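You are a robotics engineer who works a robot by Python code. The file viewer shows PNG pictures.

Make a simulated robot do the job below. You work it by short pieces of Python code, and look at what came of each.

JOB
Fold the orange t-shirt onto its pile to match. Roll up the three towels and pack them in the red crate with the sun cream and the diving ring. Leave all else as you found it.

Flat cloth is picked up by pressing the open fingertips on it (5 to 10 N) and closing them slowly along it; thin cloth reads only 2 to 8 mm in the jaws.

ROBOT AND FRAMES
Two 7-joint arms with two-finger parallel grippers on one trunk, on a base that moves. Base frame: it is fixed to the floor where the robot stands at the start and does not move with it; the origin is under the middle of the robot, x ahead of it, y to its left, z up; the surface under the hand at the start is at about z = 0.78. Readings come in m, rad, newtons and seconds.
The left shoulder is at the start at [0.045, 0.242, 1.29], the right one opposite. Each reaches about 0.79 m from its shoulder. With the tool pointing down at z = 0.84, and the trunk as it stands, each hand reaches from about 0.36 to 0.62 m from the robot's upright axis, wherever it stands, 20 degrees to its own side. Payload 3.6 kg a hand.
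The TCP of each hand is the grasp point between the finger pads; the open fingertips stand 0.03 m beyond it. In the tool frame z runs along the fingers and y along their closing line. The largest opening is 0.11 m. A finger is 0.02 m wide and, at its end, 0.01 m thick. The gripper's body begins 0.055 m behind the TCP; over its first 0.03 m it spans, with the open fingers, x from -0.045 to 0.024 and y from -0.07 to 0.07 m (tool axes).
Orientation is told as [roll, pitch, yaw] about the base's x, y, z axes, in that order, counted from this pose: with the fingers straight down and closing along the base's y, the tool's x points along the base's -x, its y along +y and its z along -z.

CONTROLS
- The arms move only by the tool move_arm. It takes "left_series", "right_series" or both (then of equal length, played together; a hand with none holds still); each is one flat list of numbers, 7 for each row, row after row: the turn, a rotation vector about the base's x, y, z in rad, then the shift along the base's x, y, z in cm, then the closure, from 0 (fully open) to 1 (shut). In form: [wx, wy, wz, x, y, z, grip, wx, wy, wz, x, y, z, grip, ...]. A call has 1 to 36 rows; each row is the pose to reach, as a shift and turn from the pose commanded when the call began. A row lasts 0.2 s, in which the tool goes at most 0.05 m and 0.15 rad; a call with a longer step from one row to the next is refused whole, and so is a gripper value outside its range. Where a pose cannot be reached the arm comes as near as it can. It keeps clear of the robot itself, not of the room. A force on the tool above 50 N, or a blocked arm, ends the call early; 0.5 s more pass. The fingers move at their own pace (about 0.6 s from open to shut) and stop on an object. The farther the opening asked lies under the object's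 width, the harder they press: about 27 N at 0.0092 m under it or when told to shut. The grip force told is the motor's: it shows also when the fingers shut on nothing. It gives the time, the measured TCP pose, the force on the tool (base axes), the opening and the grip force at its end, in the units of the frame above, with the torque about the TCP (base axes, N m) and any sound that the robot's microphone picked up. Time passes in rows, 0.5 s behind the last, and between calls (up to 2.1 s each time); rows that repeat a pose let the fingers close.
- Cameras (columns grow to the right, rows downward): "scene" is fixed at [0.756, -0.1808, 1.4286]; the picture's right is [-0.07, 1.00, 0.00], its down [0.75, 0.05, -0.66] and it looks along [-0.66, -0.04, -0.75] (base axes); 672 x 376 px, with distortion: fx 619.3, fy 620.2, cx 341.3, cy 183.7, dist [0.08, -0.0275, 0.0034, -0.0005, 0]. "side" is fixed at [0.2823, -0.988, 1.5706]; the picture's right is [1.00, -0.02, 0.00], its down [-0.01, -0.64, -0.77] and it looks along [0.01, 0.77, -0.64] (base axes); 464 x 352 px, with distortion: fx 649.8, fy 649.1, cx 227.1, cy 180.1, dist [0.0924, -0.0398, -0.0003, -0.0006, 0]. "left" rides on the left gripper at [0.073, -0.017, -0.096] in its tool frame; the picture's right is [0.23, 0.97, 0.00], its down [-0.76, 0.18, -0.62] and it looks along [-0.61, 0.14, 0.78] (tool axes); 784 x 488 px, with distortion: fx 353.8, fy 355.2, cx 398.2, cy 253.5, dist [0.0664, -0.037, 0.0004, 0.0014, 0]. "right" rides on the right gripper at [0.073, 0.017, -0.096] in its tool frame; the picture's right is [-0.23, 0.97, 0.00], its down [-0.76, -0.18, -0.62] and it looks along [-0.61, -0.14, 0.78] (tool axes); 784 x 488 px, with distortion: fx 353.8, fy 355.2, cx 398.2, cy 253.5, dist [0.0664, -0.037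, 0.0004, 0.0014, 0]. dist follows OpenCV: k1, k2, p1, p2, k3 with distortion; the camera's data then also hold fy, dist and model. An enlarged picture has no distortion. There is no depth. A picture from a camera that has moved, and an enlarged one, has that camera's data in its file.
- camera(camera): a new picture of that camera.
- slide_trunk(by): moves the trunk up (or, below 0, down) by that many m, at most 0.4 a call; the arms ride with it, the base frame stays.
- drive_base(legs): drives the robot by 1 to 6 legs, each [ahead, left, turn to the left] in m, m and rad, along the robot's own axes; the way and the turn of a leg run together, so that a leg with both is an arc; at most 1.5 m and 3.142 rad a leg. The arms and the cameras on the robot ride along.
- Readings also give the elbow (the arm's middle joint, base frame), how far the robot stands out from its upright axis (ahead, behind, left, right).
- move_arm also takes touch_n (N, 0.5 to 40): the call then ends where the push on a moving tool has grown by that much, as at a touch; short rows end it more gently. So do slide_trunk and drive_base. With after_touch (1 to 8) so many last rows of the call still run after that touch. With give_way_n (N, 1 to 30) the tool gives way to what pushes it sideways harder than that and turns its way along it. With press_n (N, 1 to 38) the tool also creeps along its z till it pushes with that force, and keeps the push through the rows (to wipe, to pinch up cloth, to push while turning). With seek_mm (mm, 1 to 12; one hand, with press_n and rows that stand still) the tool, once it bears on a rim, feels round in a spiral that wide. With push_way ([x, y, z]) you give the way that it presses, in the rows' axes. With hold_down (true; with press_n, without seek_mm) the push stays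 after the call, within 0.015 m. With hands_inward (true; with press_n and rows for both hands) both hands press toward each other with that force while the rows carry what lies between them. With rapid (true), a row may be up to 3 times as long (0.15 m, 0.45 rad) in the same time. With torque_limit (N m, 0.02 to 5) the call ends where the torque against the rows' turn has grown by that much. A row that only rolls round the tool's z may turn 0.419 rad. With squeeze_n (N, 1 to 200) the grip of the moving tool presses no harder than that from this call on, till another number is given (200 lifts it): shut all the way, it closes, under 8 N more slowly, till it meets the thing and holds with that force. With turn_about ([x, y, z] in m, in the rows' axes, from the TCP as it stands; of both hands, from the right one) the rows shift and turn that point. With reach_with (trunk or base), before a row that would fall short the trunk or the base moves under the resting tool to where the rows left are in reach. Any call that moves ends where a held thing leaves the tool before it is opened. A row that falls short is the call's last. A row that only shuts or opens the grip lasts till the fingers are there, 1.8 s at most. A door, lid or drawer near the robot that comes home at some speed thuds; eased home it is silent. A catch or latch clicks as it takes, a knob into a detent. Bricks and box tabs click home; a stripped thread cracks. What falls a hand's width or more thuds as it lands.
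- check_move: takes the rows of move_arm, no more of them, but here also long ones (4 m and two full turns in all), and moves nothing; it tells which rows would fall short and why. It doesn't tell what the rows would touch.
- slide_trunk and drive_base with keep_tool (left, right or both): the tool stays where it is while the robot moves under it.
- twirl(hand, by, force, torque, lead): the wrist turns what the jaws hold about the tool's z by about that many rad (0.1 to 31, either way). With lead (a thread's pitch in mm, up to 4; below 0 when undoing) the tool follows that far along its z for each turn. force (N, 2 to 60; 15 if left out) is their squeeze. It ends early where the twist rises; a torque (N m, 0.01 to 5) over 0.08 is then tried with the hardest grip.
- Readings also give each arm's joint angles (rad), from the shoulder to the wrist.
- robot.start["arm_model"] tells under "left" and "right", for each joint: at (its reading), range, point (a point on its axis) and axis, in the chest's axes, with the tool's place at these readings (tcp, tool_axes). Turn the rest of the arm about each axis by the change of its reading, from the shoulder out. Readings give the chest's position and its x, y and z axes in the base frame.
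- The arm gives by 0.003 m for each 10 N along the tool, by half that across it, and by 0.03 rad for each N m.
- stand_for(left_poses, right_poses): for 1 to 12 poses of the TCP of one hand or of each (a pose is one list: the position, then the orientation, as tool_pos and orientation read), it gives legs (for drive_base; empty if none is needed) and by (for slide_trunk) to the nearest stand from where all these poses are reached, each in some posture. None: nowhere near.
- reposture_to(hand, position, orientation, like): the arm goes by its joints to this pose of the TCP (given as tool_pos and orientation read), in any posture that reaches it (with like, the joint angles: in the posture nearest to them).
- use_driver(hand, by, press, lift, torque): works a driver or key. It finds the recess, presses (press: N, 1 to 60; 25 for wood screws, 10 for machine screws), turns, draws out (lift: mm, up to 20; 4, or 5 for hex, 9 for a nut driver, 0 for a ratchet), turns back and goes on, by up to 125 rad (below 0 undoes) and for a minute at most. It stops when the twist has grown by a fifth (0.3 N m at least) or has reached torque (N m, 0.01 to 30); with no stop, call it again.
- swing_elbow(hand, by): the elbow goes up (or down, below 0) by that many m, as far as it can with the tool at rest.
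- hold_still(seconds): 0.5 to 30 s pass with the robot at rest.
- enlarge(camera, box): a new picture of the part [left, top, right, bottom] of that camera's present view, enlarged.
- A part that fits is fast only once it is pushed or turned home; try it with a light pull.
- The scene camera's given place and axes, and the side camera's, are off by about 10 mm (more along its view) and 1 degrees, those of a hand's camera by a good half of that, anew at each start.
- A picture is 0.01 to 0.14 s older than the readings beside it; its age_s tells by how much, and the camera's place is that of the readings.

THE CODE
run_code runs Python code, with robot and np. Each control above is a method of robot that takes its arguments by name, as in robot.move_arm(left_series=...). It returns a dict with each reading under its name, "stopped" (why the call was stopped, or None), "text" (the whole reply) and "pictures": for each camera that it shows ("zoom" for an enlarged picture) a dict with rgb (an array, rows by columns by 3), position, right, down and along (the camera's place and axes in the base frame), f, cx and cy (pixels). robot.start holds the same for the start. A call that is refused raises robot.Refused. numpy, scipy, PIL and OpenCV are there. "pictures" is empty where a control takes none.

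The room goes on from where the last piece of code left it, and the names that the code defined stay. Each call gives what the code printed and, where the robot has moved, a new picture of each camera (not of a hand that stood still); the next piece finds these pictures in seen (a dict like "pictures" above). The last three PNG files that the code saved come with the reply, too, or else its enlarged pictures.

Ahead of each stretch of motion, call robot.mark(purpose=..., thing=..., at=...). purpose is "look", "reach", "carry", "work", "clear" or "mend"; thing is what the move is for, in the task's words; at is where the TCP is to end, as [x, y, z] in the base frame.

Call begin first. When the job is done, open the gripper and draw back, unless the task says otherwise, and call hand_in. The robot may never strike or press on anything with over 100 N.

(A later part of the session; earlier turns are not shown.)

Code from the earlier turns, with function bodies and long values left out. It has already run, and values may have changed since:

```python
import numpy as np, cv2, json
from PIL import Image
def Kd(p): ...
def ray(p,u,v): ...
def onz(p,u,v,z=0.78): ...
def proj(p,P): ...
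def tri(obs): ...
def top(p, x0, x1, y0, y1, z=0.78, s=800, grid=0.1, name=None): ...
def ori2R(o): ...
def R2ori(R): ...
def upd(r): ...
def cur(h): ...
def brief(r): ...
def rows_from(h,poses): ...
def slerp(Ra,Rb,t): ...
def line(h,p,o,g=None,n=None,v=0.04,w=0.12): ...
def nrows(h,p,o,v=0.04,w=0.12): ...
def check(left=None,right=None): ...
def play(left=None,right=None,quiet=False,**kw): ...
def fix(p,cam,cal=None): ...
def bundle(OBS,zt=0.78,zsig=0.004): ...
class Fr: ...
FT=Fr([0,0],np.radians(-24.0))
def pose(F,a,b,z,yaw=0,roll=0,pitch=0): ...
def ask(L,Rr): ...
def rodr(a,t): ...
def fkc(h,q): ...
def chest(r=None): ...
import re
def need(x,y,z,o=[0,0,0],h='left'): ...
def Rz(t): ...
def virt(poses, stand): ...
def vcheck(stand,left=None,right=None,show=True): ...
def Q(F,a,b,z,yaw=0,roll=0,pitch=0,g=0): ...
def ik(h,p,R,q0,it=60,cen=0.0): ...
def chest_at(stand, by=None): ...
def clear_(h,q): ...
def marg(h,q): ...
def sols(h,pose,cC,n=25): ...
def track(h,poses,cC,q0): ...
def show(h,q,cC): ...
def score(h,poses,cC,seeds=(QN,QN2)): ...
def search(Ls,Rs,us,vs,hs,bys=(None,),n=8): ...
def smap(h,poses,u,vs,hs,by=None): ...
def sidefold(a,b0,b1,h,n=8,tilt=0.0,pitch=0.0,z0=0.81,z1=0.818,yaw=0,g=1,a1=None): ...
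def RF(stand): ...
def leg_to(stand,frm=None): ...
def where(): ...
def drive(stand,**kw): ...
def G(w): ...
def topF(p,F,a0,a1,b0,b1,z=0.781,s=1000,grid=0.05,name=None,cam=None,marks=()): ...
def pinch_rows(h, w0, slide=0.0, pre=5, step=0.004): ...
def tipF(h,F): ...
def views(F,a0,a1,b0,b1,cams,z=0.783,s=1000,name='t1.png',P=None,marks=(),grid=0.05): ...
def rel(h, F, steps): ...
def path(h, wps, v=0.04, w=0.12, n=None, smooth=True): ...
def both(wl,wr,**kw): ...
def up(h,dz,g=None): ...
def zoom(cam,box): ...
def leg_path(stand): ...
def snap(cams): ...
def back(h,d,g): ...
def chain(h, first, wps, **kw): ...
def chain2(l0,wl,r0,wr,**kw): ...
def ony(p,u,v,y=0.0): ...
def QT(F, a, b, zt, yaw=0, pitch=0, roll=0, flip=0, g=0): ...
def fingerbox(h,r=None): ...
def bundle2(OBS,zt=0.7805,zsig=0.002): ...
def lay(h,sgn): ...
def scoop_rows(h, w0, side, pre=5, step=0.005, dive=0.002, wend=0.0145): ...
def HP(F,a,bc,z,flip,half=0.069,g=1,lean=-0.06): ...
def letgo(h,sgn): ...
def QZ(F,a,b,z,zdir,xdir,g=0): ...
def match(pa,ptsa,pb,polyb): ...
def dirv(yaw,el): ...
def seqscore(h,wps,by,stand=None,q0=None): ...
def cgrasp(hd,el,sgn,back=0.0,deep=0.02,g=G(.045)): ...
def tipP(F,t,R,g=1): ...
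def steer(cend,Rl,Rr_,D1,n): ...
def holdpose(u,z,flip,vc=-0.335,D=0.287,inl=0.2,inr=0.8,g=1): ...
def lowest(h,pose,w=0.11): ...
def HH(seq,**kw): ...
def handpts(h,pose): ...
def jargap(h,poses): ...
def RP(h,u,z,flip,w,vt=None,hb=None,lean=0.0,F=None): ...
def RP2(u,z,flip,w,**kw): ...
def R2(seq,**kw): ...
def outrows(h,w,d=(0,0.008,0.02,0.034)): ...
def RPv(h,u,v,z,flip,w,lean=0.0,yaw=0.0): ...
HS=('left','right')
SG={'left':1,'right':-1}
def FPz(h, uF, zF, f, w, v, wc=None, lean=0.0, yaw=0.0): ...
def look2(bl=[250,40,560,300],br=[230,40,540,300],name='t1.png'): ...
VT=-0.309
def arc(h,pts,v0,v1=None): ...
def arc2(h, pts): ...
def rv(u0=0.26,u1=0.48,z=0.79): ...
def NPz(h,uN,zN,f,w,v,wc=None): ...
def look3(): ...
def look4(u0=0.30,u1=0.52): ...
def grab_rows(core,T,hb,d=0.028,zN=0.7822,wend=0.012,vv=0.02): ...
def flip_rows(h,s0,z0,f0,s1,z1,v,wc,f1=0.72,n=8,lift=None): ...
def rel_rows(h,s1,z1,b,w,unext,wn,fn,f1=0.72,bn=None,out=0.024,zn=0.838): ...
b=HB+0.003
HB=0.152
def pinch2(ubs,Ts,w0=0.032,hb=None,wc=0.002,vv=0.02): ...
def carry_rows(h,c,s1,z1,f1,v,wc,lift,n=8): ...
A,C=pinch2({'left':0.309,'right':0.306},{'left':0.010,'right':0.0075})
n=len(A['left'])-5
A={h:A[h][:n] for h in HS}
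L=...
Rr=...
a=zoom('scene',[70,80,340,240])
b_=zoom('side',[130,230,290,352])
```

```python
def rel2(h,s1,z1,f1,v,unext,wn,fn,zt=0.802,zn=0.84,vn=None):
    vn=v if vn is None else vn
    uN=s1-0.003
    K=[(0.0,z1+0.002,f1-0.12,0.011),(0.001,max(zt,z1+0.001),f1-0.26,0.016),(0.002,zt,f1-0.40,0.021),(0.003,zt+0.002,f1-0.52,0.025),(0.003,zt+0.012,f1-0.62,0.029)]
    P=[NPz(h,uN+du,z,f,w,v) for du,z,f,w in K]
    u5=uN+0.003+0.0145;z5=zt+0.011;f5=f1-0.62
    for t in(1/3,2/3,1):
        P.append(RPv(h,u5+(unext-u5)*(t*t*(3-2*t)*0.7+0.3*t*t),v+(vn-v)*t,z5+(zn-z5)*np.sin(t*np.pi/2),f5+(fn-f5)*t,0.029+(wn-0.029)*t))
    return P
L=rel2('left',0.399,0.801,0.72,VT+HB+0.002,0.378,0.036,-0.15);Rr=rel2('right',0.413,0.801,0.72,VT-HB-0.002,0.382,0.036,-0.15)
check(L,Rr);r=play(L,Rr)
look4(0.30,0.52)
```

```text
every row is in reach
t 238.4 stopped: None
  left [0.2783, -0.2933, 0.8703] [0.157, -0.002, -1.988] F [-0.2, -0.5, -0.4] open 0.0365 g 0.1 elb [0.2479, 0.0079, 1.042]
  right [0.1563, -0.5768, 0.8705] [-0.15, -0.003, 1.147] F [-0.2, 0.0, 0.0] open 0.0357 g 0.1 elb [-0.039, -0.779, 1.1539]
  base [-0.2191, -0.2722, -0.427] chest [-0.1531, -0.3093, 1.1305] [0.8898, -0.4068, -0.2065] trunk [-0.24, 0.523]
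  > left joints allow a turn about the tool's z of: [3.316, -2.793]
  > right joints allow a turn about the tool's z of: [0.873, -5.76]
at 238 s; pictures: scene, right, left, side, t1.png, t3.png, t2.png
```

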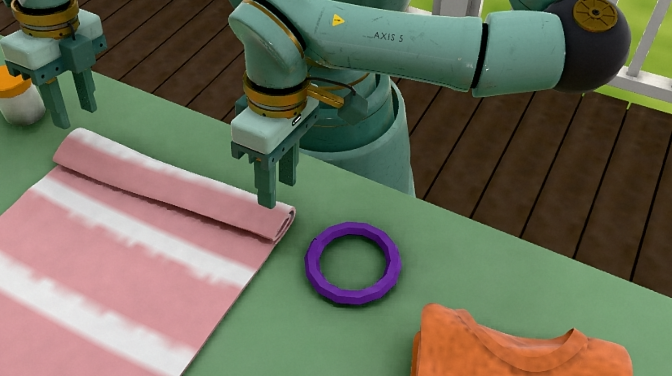

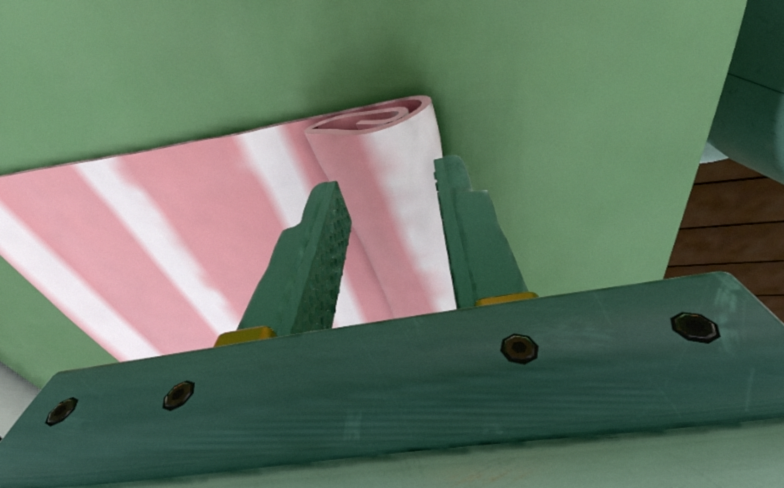

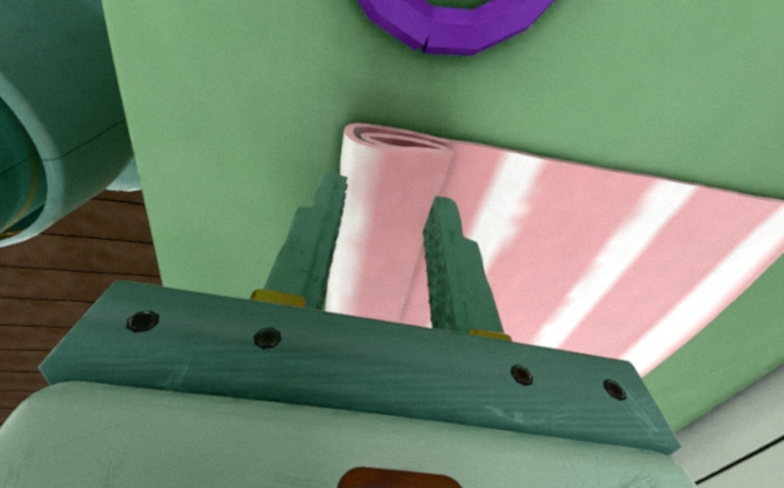

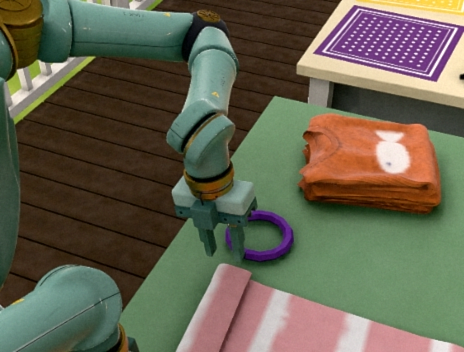

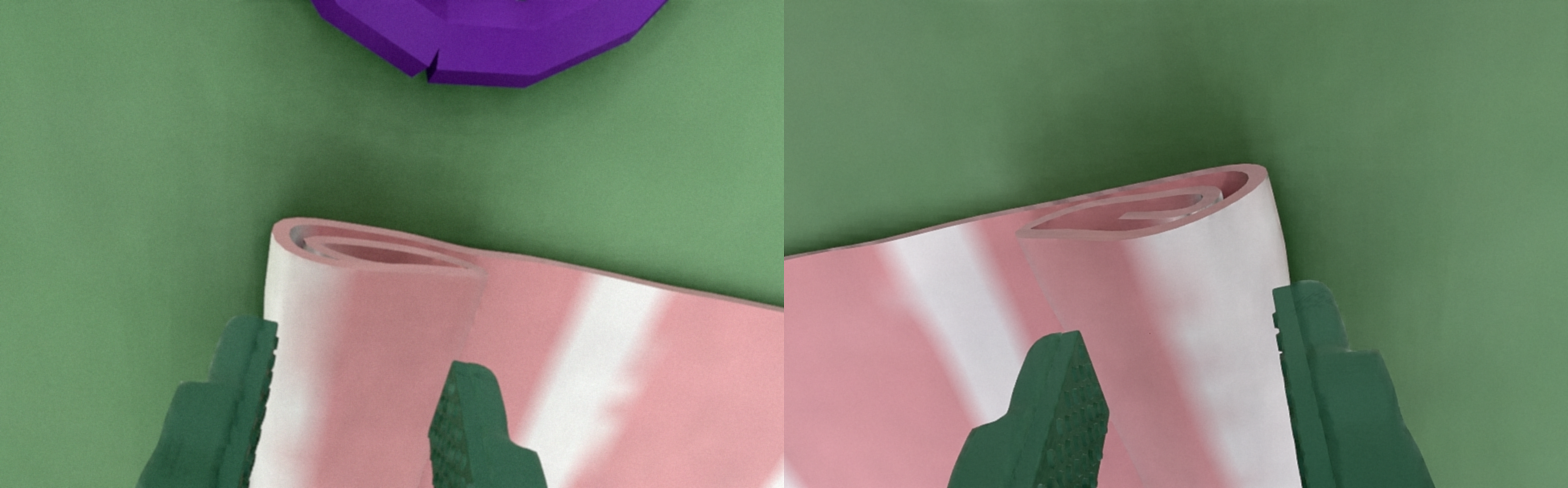

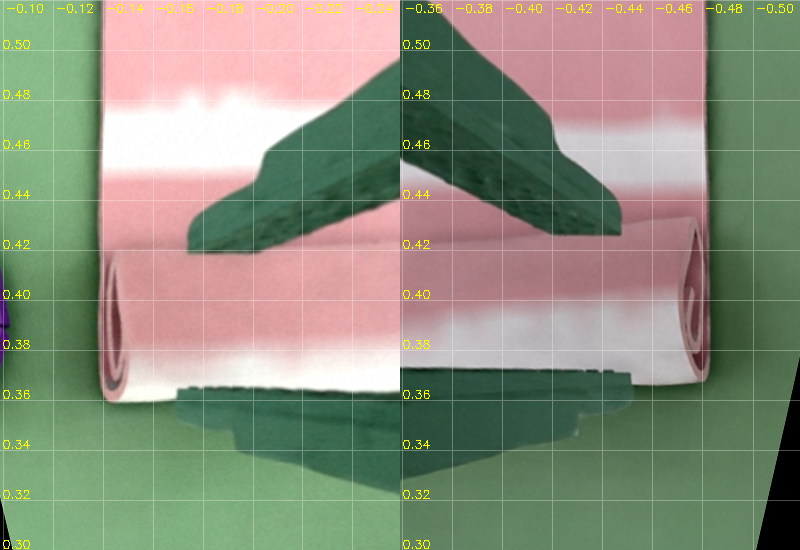

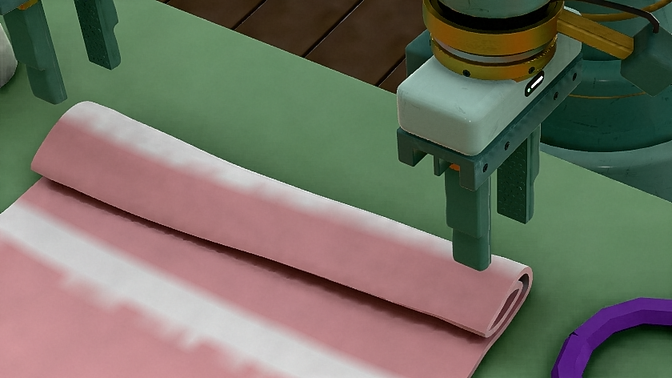

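```python
def stroke_rows(core,Ts,Wn,ubn,w0=0.036,wc=0.008,dep=0.021,z1=0.803,f1=0.72,hb=None,lift=None,n=10,spread=0.002):
    # core: {h:(back,front)} in each hand's own frame; Wn: wanted new width; ubn: wanted new back (own frame) or None
    hb=HB if hb is None else hb
    A,C=pinch2({h:core[h][0] for h in HS},Ts,w0=w0,hb=hb,wc=wc);E={}
    pull={h:(0 if ubn is None else core[h][1]-ubn[h]) for h in HS};m=int(np.ceil(max(pull.values())/0.019))
    for h in HS:
        uc,zc,f0=C[h];v=VT+SG[h]*(hb+spread);z=zc
        for t in (np.arange(1,m+1)/m if m else []):
            z=zc+0.008*min(1,2*t);A[h].append(RPv(h,uc-pull[h]*(0.5*t+0.5*t*t*(3-2*t)),v,z,f0,wc))
        s0=uc-pull[h];s1=core[h][1]-pull[h]+Wn[h]-dep;E[h]=s1
        lf=(0.43*(core[h][1]-core[h][0]) if lift is None else lift)
        for t in np.arange(1,n+1)/n:
            a=np.pi*t;s=0.6*(1-np.cos(a))/2+0.4*t
            A[h].append(RPv(h,s0+(s1-s0)*s,v,z+(z1-z)*t+lf*max(0,np.sin(np.pi*t**0.85))**0.9,f0+(f1-f0)*min(1,t*1.25),wc))
    return A,E
core={'left':(0.359,0.419),'right':(0.367,0.431)}
A,E=stroke_rows(core,{'left':0.014,'right':0.014},{'left':0.068,'right':0.067},{'left':0.345,'right':0.355},w0=0.038)
print(E,len(A['left']))
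robot.mark(purpose='work',thing='pink towel',at=list(FT.w(0.41,-0.309,0.826)))
check(**A);r=play(**A)
def look5():
    look2([280,60,520,240],[280,60,520,240])
    a=zoom('scene',[70,80,340,240]);b_=zoom('side',[130,230,290,352])
    Image.fromarray(np.hstack([a['rgb'][:352],b_['rgb'][:352]])).save('t2.png')
look5()
```

```text
{'left': 0.39199999999999996, 'right': 0.40099999999999997} 22
every row is in reach
t 243.7 stopped: stopped in row 20 (left hand): the held thing left the tool; the commanded pose is now the measured one
  left [0.2989, -0.3023, 0.8392] [-0.698, -0.002, -1.99] F [0.1, -2.2, 1.1] open 0.0078 g 0.9 elb [0.2692, -0.1082, 1.0509]
  right [0.1815, -0.5869, 0.8398] [0.694, 0.002, 1.157] F [-0.9, 1.6, -1.2] open 0.0077 g 19.0 elb [0.0297, -0.698, 1.0881]
  base [-0.2191, -0.2722, -0.427] chest [-0.1531, -0.309, 1.1308] [0.8899, -0.4069, -0.2061] trunk [-0.241, 0.522]
  > left joints allow a turn about the tool's z of: [3.316, -3.142]
  > right joints allow a turn about the tool's z of: [1.396, -4.538]
  > stopped in row 20 (left hand): the held thing left the tool; the commanded pose is now the measured one
at 244 s; pictures: scene, right, left, side, t1.png, t2.png
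```

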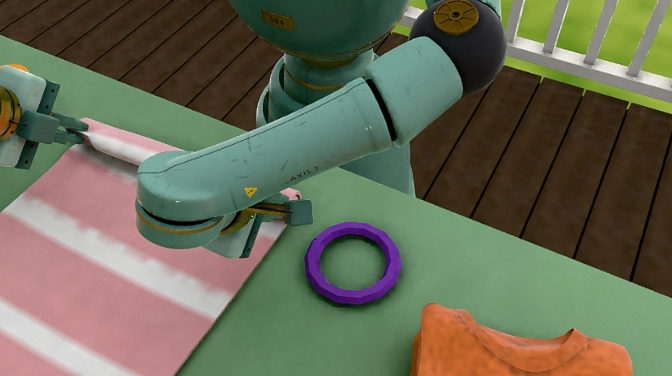

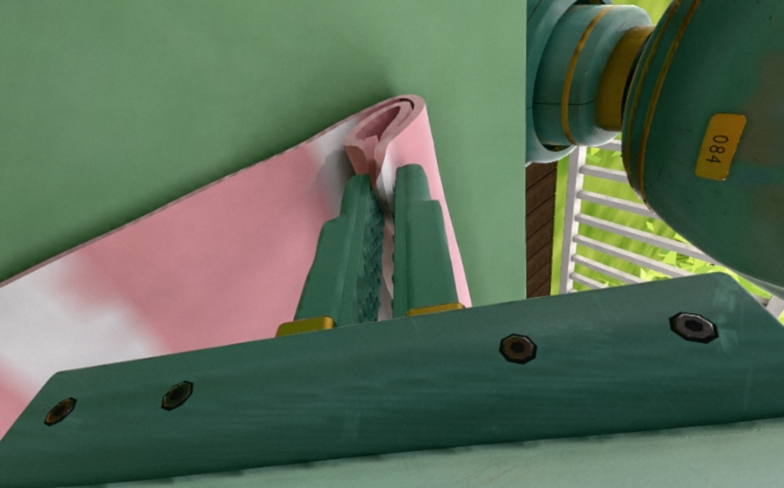

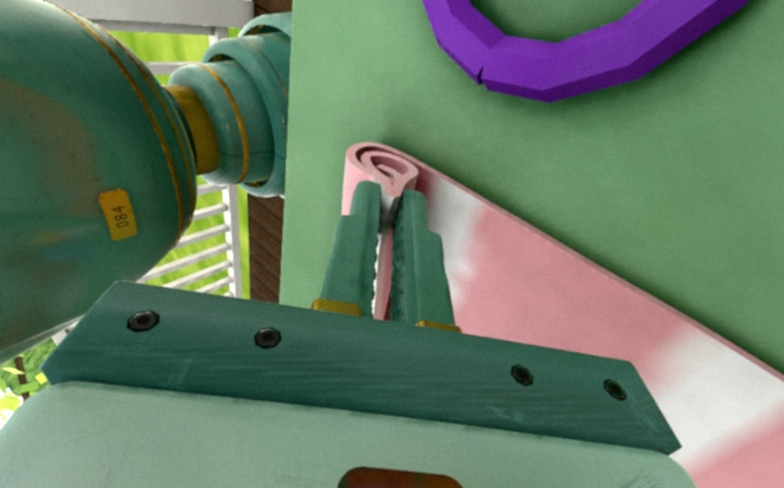

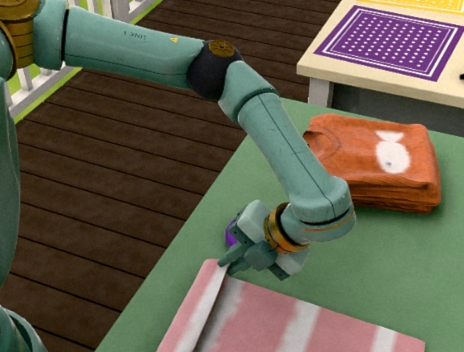

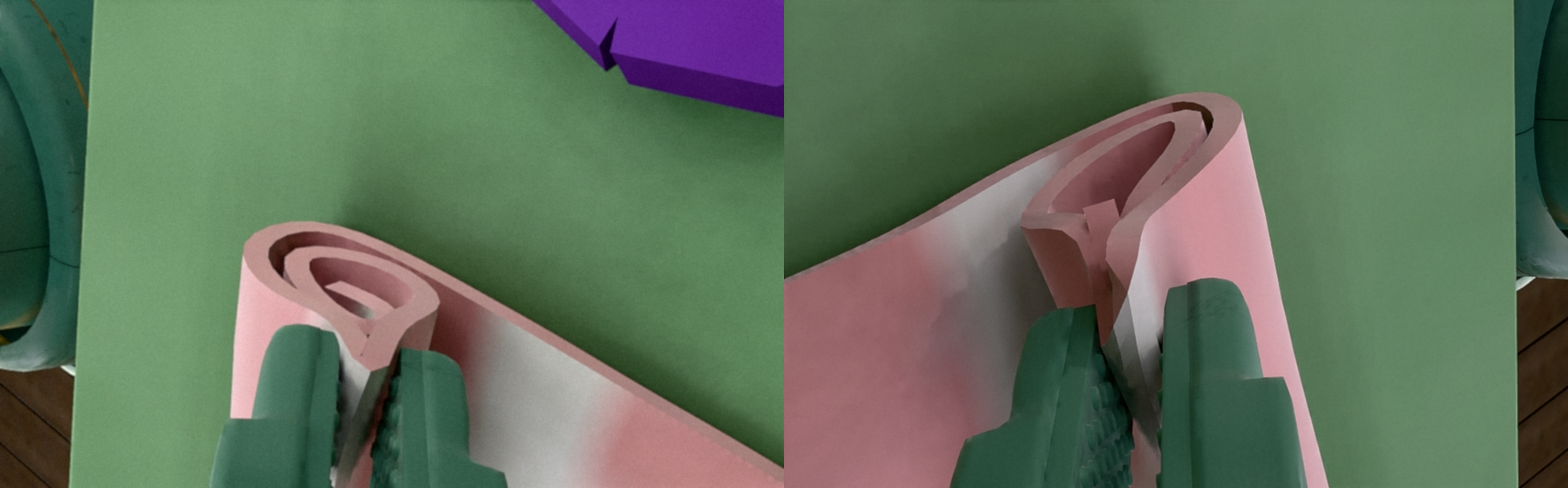

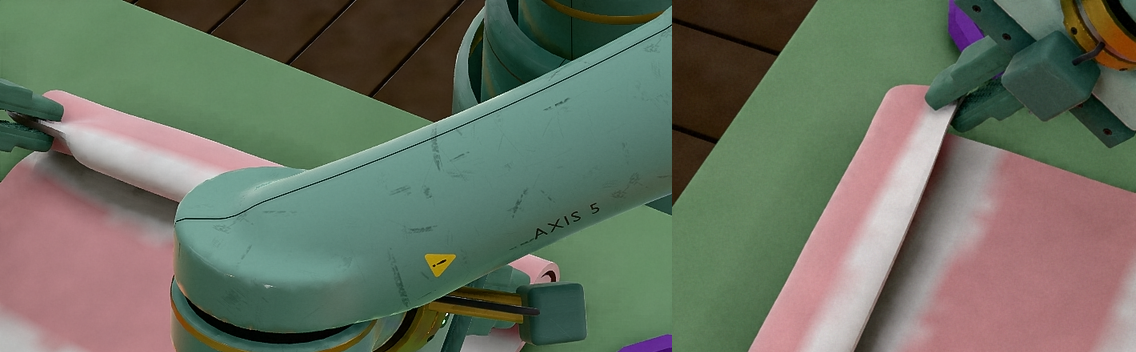

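```python
print(tipF('left',FT),tipF('right',FT))
A={}
for h,wc in(('left',0.003),('right',0.005)):
    v=VT+SG[h]*(HB+0.002);t=tipF(h,FT)
    A[h]=[RPv(h,t[0]+(E[h]-t[0])*s,v,t[2]+(0.804-t[2])*s,0.72,wc) for s in(0.4,0.75,1)]
    A[h]+=rel2(h,E[h],0.804,0.72,v,E[h]-0.034,0.040,-0.25,zt=0.806,zn=0.846)
check(**A);r=play(**A)
look4(0.29,0.51)
```

```text
[ 0.37673461 -0.15463092  0.81621617] [ 0.38533421 -0.46248078  0.81673924]
every row is in reach
t 246.7 stopped: None
  left [0.257, -0.2843, 0.8755] [0.251, 0.0, -1.99] F [-0.7, -0.1, -0.5] open 0.0402 g 0.0 elb [0.244, 0.023, 1.0489]
  right [0.1405, -0.5701, 0.8751] [-0.251, -0.004, 1.15] F [0.4, 0.0, 0.1] open 0.0403 g 0.0 elb [-0.05, -0.7879, 1.135]
  base [-0.219, -0.2722, -0.427] chest [-0.1528, -0.3094, 1.1307] [0.8898, -0.4069, -0.2066] trunk [-0.241, 0.522]
  > left joints allow a turn about the tool's z of: [3.491, -2.618]
  > right joints allow a turn about the tool's z of: [0.698, -6.109]
at 247 s; pictures: scene, right, left, side, t1.png, t3.png, t2.png
```

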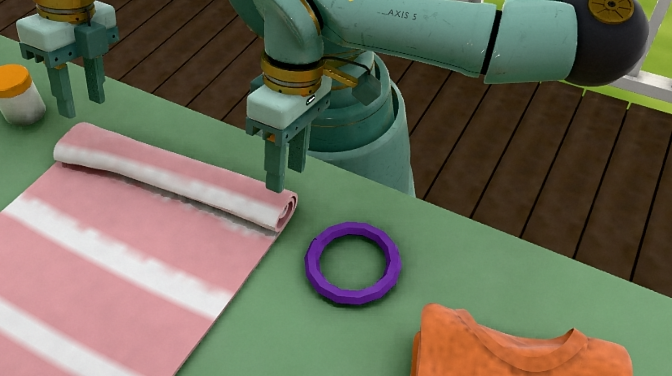

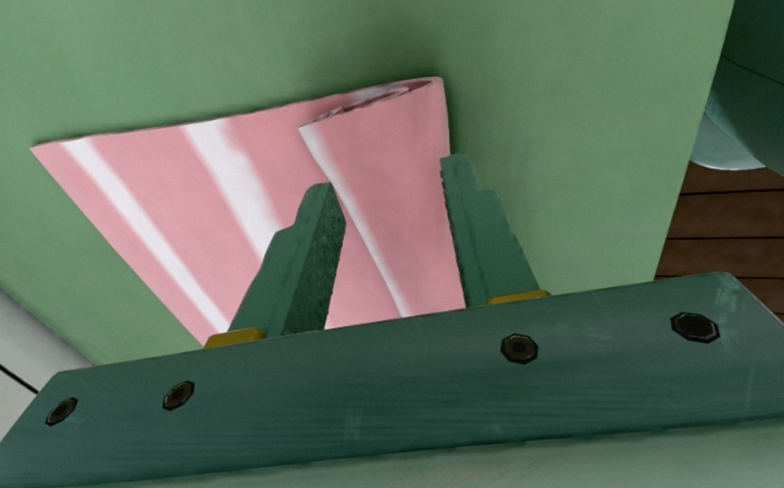

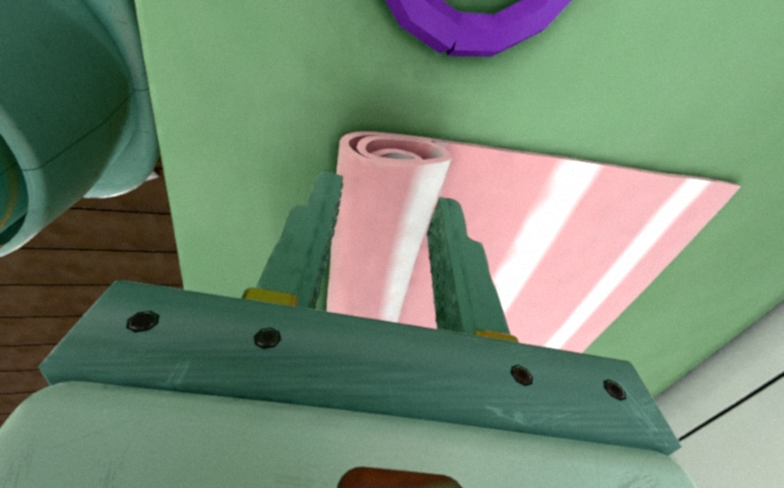

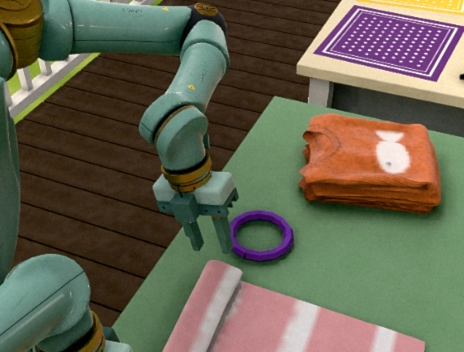

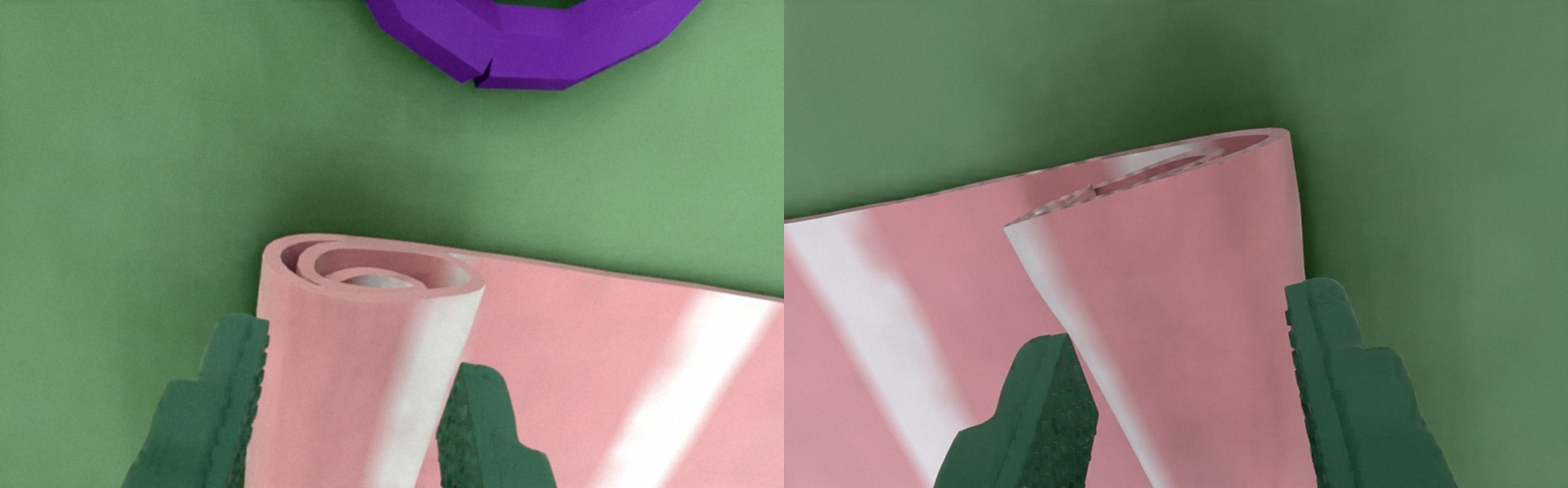

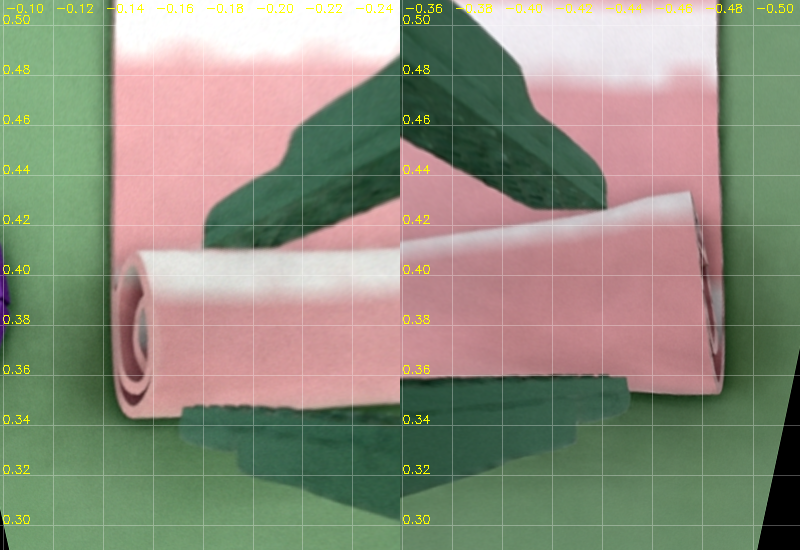

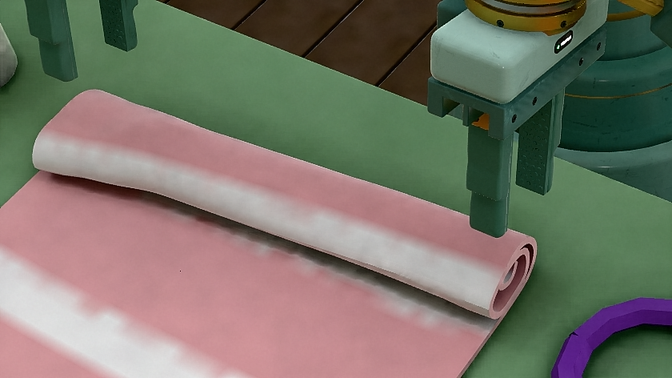

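```python
VT=-0.314
def play_on(A,**kw):
    # go on after a false alarm from layers settling in the jaws
    while True:
        r=play(**A,quiet=True,**kw);s=r['stopped']
        if s and 'left the tool' in s and min(r['left_opening'],r['right_opening'])>0.004:
            k=int(re.search(r'row (\d+)',s).group(1));print('note:',s[:60],r['left_opening'],r['right_opening'])
            ps={h:cur(h)[0] for h in A};j=min(range(max(0,k-3),k),key=lambda i:sum(np.linalg.norm(A[h][i][0]-ps[h]) for h in A))
            A={h:A[h][j+1:] for h in A}
            if not A['left']: break
        else: break
    brief(r);return r
def full_stroke(core,Ts,Wn,pull,w0,wc,z1,zt,wn,fn,dep=0.02,zn=0.85,**kw):
    A,E=stroke_rows(core,Ts,Wn,{h:core[h][1]-pull for h in HS} if pull else None,w0=w0,wc=wc,z1=z1,dep=dep,**kw)
    for h in HS:
        A[h]+=rel2(h,E[h],z1,0.72,VT+SG[h]*(HB+0.002),core[h][1]-pull+0.008,wn,fn,zt=zt,zn=zn,vn=VT+SG[h]*HB)
    return A,E
core={'left':(0.343,0.408),'right':(0.353,0.425)}
A,E=full_stroke(core,{'left':0.018,'right':0.016},{'left':0.078,'right':0.069},0.066,0.038,0.0095,0.807,0.810,0.040,-0.3)
print(E,len(A['left']));check(**A)
r=play_on(A)
look4(0.29,0.51)
```

```text
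{'left': 0.39999999999999997, 'right': 0.408} 30
left hand would fall short: row 12 (row 12: joint 4 at its end (1 is at the shoulder); short by 0.009 m and 0.0 rad; another posture of the arm reaches the last pose; with reach_with the robot looks for a place from which the rows are in reach)
note: stopped in row 11 (right hand): the held thing left the tool 0.0131 0.0106
t 250.6 stopped: None
  left [0.1941, -0.2626, 0.8252] [0.426, 0.0, -1.991] F [0.1, -1.5, 1.0] open 0.0133 g 10.1 elb [0.2159, 0.044, 1.003]
  right [0.0726, -0.5445, 0.8249] [-0.373, -0.004, 1.155] F [1.4, 1.4, 0.7] open 0.0106 g 3.0 elb [-0.0481, -0.785, 1.0911]
  base [-0.2191, -0.2722, -0.427] chest [-0.1535, -0.3091, 1.1312] [0.8901, -0.4069, -0.2054] trunk [-0.241, 0.522]
  > left hand out of reach, approached as far as the arm can: row 2 (row 2: joint 4 at its end (1 is at the shoulder); short by 0.008 m and 0.0 rad)
  > left joints allow a turn about the tool's z of: [4.014, -2.443]
  > right joints allow a turn about the tool's z of: [0.0, -6.283]
at 251 s; pictures: scene, right, left, side, t1.png, t3.png, t2.png
```

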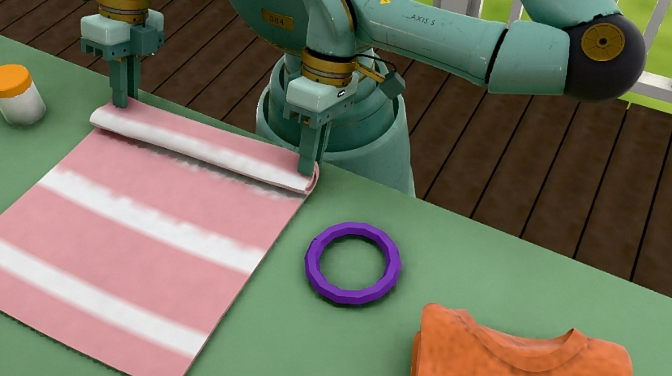

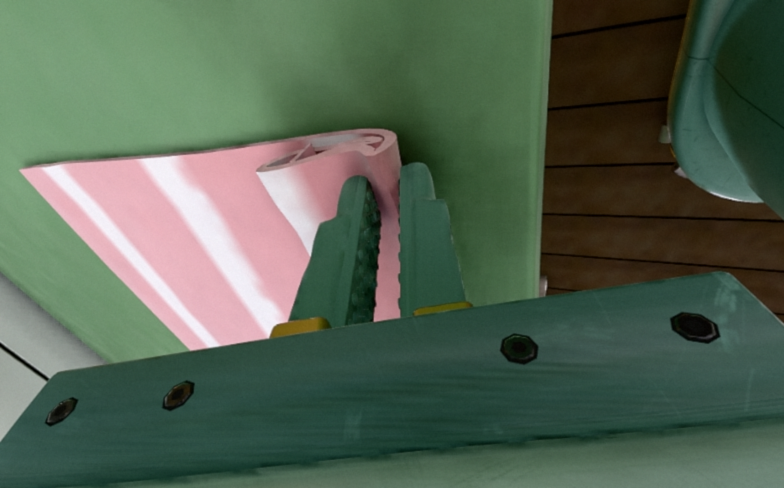

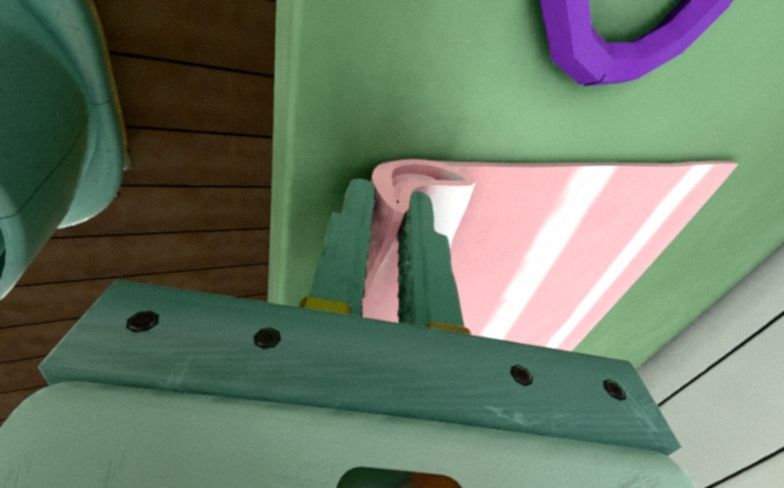

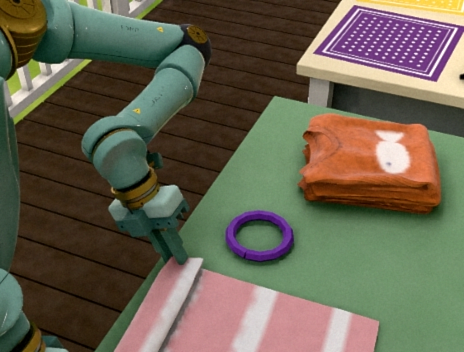

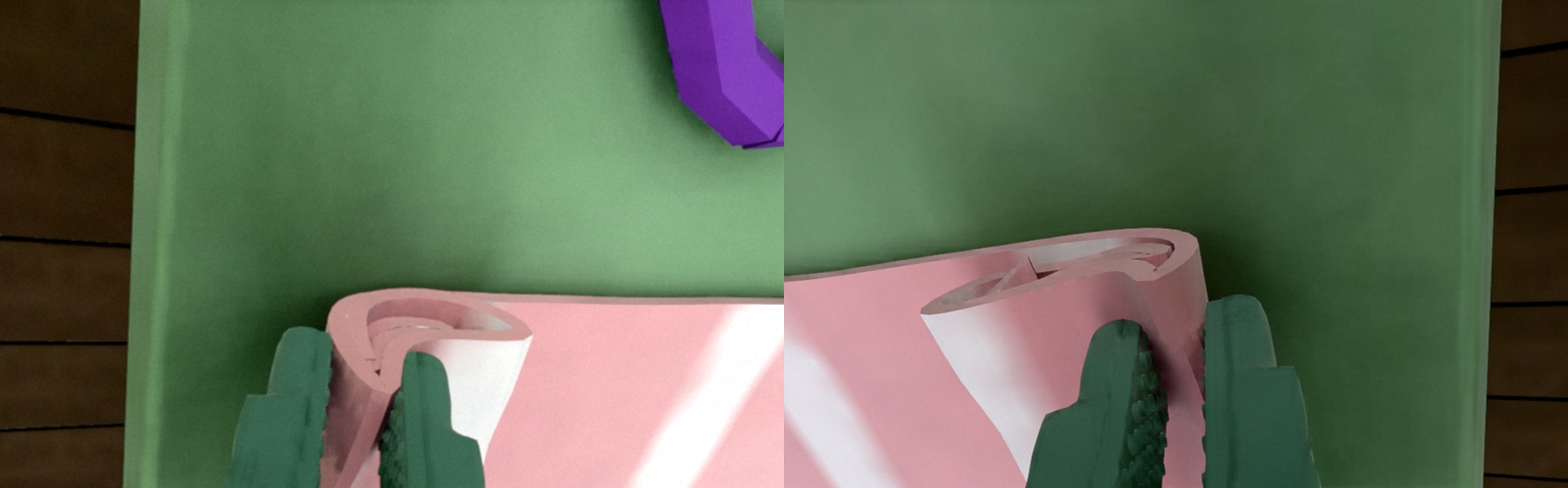

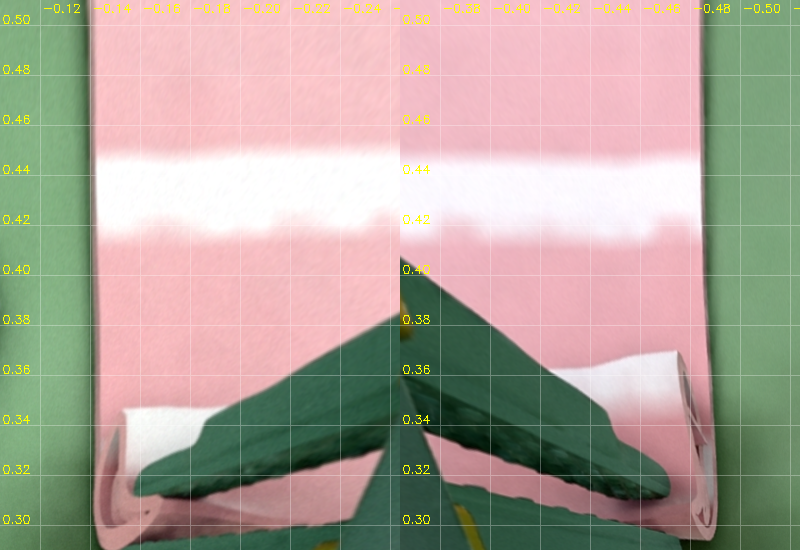

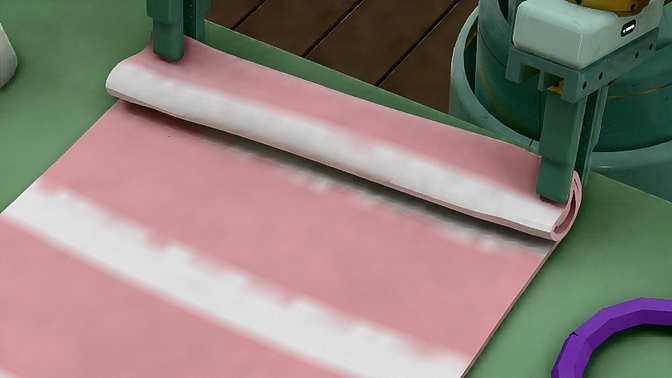

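```python
def flipnow(E,z1,lf,wc,n=10,f1=0.72):
    A={}
    for h in HS:
        t0=tipF(h,FT);R=cur(h)[1];zl=Rz(-FT.th)@R[:,2];f0=np.arctan2(-zl[0],-zl[2]);v=VT+SG[h]*(HB+0.002);A[h]=[]
        for t in np.arange(1,n+1)/n:
            s=0.6*(1-np.cos(np.pi*t))/2+0.4*t
            A[h].append(RPv(h,t0[0]+(E[h]-t0[0])*s,t0[1]+(v-t0[1])*min(1,2*t),t0[2]+(z1-t0[2])*t+lf*max(0,np.sin(np.pi*t**0.85))**0.9,f0+(f1-f0)*min(1,t*1.22),wc[h]))
    return A
print(tipF('left',FT),tipF('right',FT))
E={'left':0.402,'right':0.411}
A=flipnow(E,0.807,0.029,{'left':0.009,'right':0.007})
for h in HS: A[h]+=rel2(h,E[h],0.807,0.72,VT+SG[h]*(HB+0.002),E[h]-0.045,0.042,-0.25,zt=0.810,zn=0.852,vn=VT+SG[h]*HB)
c=check(**A)
if 'every row' in c['text']:
    r=play_on(A);look4(0.29,0.51)
```

```text
[ 0.29652515 -0.16096588  0.79788122] [ 0.29872343 -0.46775097  0.79696307]
every row is in reach
note: stopped in row 5 (right hand): the held thing left the tool; 0.0128 0.0118
t 255.6 stopped: None
  left [0.2533, -0.2897, 0.8815] [0.252, -0.003, -1.988] F [-0.3, -0.5, -0.3] open 0.0419 g 0.0 elb [0.2469, 0.017, 1.0529]
  right [0.1388, -0.5718, 0.8808] [-0.255, 0.002, 1.15] F [-0.1, 0.0, 0.4] open 0.0422 g 0.0 elb [-0.0519, -0.79, 1.136]
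  base [-0.219, -0.2722, -0.427] chest [-0.1527, -0.3093, 1.1313] [0.89, -0.4069, -0.2059] trunk [-0.241, 0.522]
  > left joints allow a turn about the tool's z of: [3.491, -2.618]
  > right joints allow a turn about the tool's z of: [0.698, -6.109]
at 256 s; pictures: scene, right, left, side, t1.png, t3.png, t2.png
```

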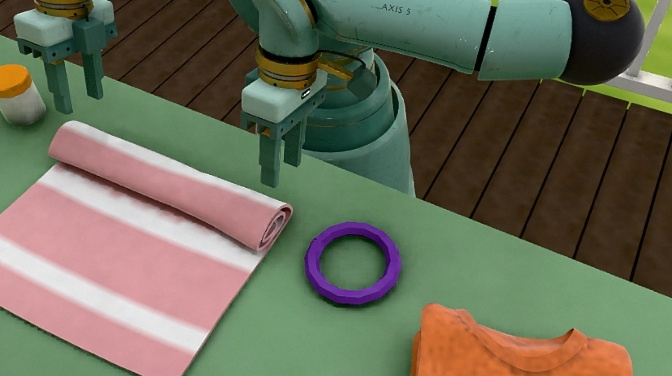

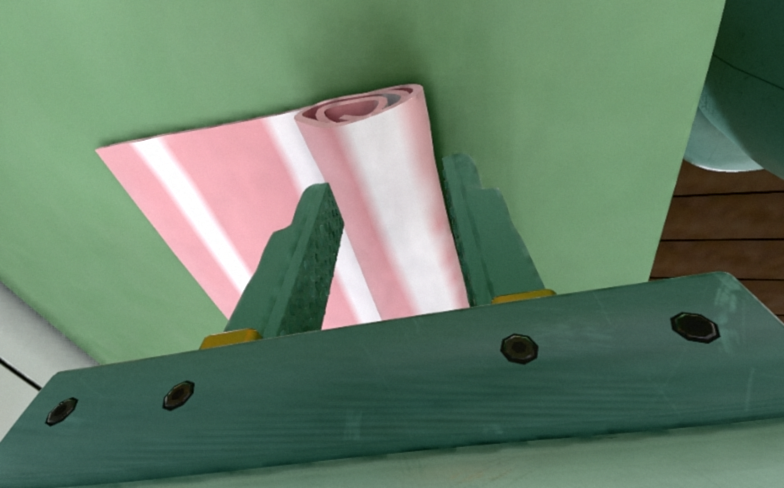

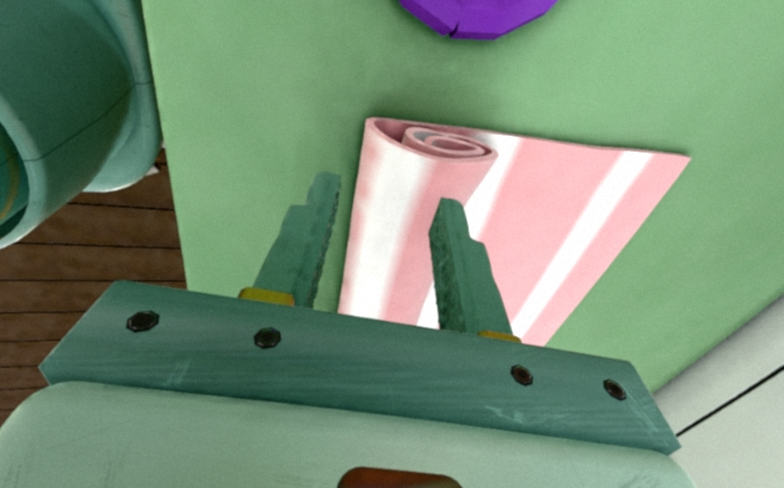

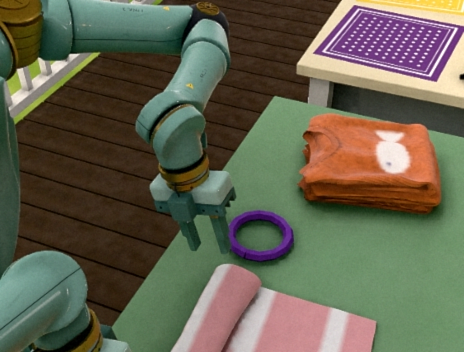

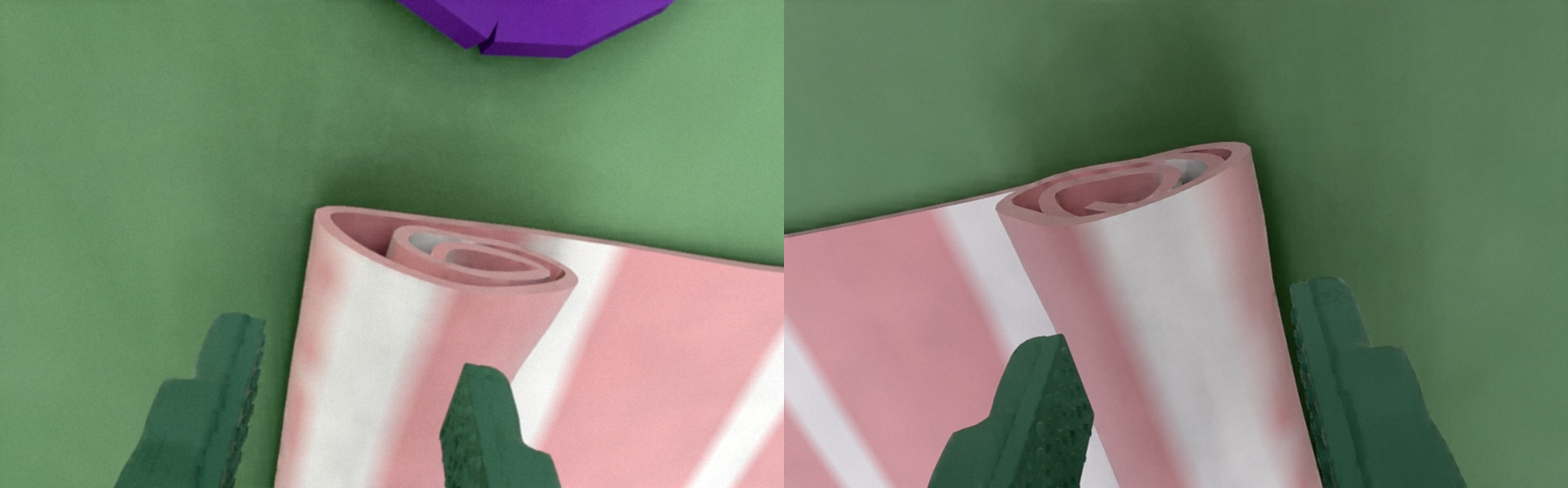

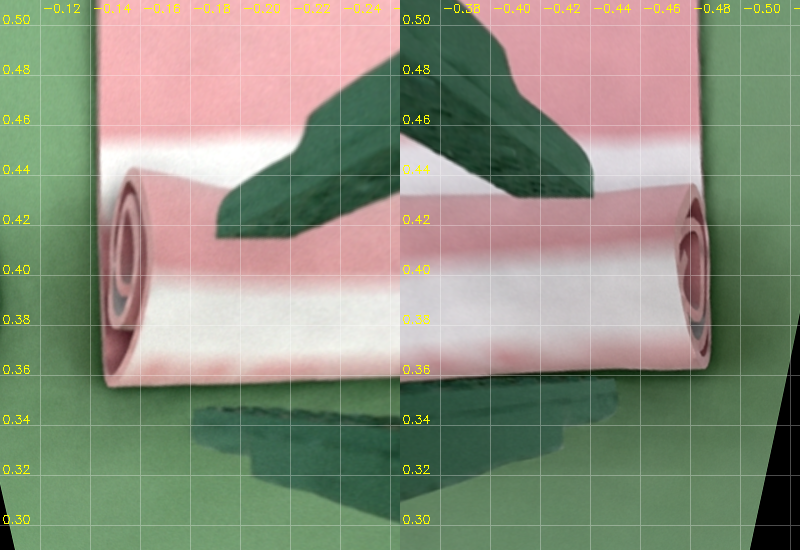

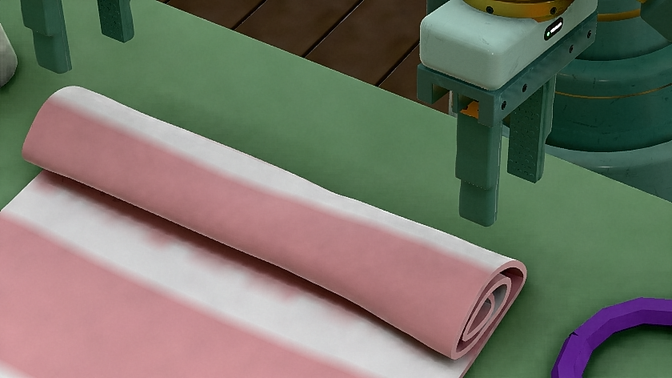

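```python
def pinch2(ubs,Ts,w0=0.032,hb=None,wc=0.002,vv=0.02,fmax=0.38):
    hb=HB if hb is None else hb;R={};C={}
    for h in HS:
        f0=-min(fmax,np.arcsin(min(0.9,(Ts[h]-0.0022)/w0)));v=VT+SG[h]*hb
        uc=ubs[h]-0.006+w0/2*np.cos(f0);zc=0.780+Ts[h]+w0/2*np.sin(f0);C[h]=(uc,zc,f0)
        R[h]=[RPv(h,uc-0.003,v,zc+0.026,f0,w0),RPv(h,uc,v,zc,f0,w0)]
    A=both(R['left'],R['right'],v=vv,w=0.13)
    for h in HS:
        uc,zc,f0=C[h];v=VT+SG[h]*hb
        A[h]+=[RPv(h,uc,v,zc,f0,w) for w in(w0*0.78,w0*0.52,max(wc,w0*0.25),wc)]
    return A,C
def stroke_rows(core,Ts,Wn,ubn,w0=0.036,wc=0.008,dep=0.021,z1=0.803,f1=0.72,hb=None,lift=None,n=9,spread=0.002):
    hb=HB if hb is None else hb
    A,C=pinch2({h:core[h][0] for h in HS},Ts,w0=w0,hb=hb,wc=wc);E={}
    pull={h:(0 if ubn is None else core[h][1]-ubn[h]) for h in HS};m=int(np.ceil(max(pull.values())/0.022))
    for h in HS:
        uc,zc,f0=C[h];v=VT+SG[h]*(hb+spread);z=zc;f=f0
        for t in (np.arange(1,m+1)/m if m else []):
            z=zc+0.010*t;f=f0+(-0.12-f0)*t;A[h].append(RPv(h,uc-pull[h]*(0.5*t+0.5*t*t*(3-2*t)),v,z,f,wc))
        s0=uc-pull[h];s1=core[h][1]-pull[h]+Wn[h]-dep;E[h]=s1
        lf=(0.40*(core[h][1]-core[h][0]) if lift is None else lift)
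        for t in np.arange(1,n+1)/n:
            a=np.pi*t;s=0.6*(1-np.cos(a))/2+0.4*t
            A[h].append(RPv(h,s0+(s1-s0)*s,v,z+(z1-z)*t+lf*max(0,np.sin(np.pi*t**0.85))**0.9,f+(f1-f)*min(1,t*1.2),wc))
    return A,E
def go(A):
    c=check(**A)
    if 'every row' in c['text']: return play_on(A)
VT=-0.313
core={'left':(0.355,0.435),'right':(0.362,0.435)}
A,E=full_stroke(core,{'left':0.020,'right':0.021},{'left':0.072,'right':0.072},0.082,0.040,0.009,0.811,0.814,0.042,-0.28,dep=0.024,zn=0.856)
print(E,len(A['left']))
r=go(A)
if r: look4(0.29,0.55)
```

```text
{'left': 0.40099999999999997, 'right': 0.40099999999999997} 29
every row is in reach
t 263.4 stopped: None
  left [0.256, -0.2904, 0.8849] [0.283, 0.0, -1.993] F [-0.5, -0.1, -0.5] open 0.0421 g 0.1 elb [0.241, 0.017, 1.033]
  right [0.1324, -0.5683, 0.8857] [-0.278, 0.0, 1.152] F [0.6, 0.4, 0.1] open 0.0418 g 0.1 elb [-0.051, -0.7879, 1.1489]
  base [-0.2191, -0.2722, -0.427] chest [-0.1532, -0.3092, 1.1316] [0.8901, -0.407, -0.2053] trunk [-0.241, 0.522]
  > left joints allow a turn about the tool's z of: [3.491, -2.443]
  > right joints allow a turn about the tool's z of: [0.698, -6.283]
at 263 s; pictures: scene, right, left, side, t1.png, t3.png, t2.png
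```

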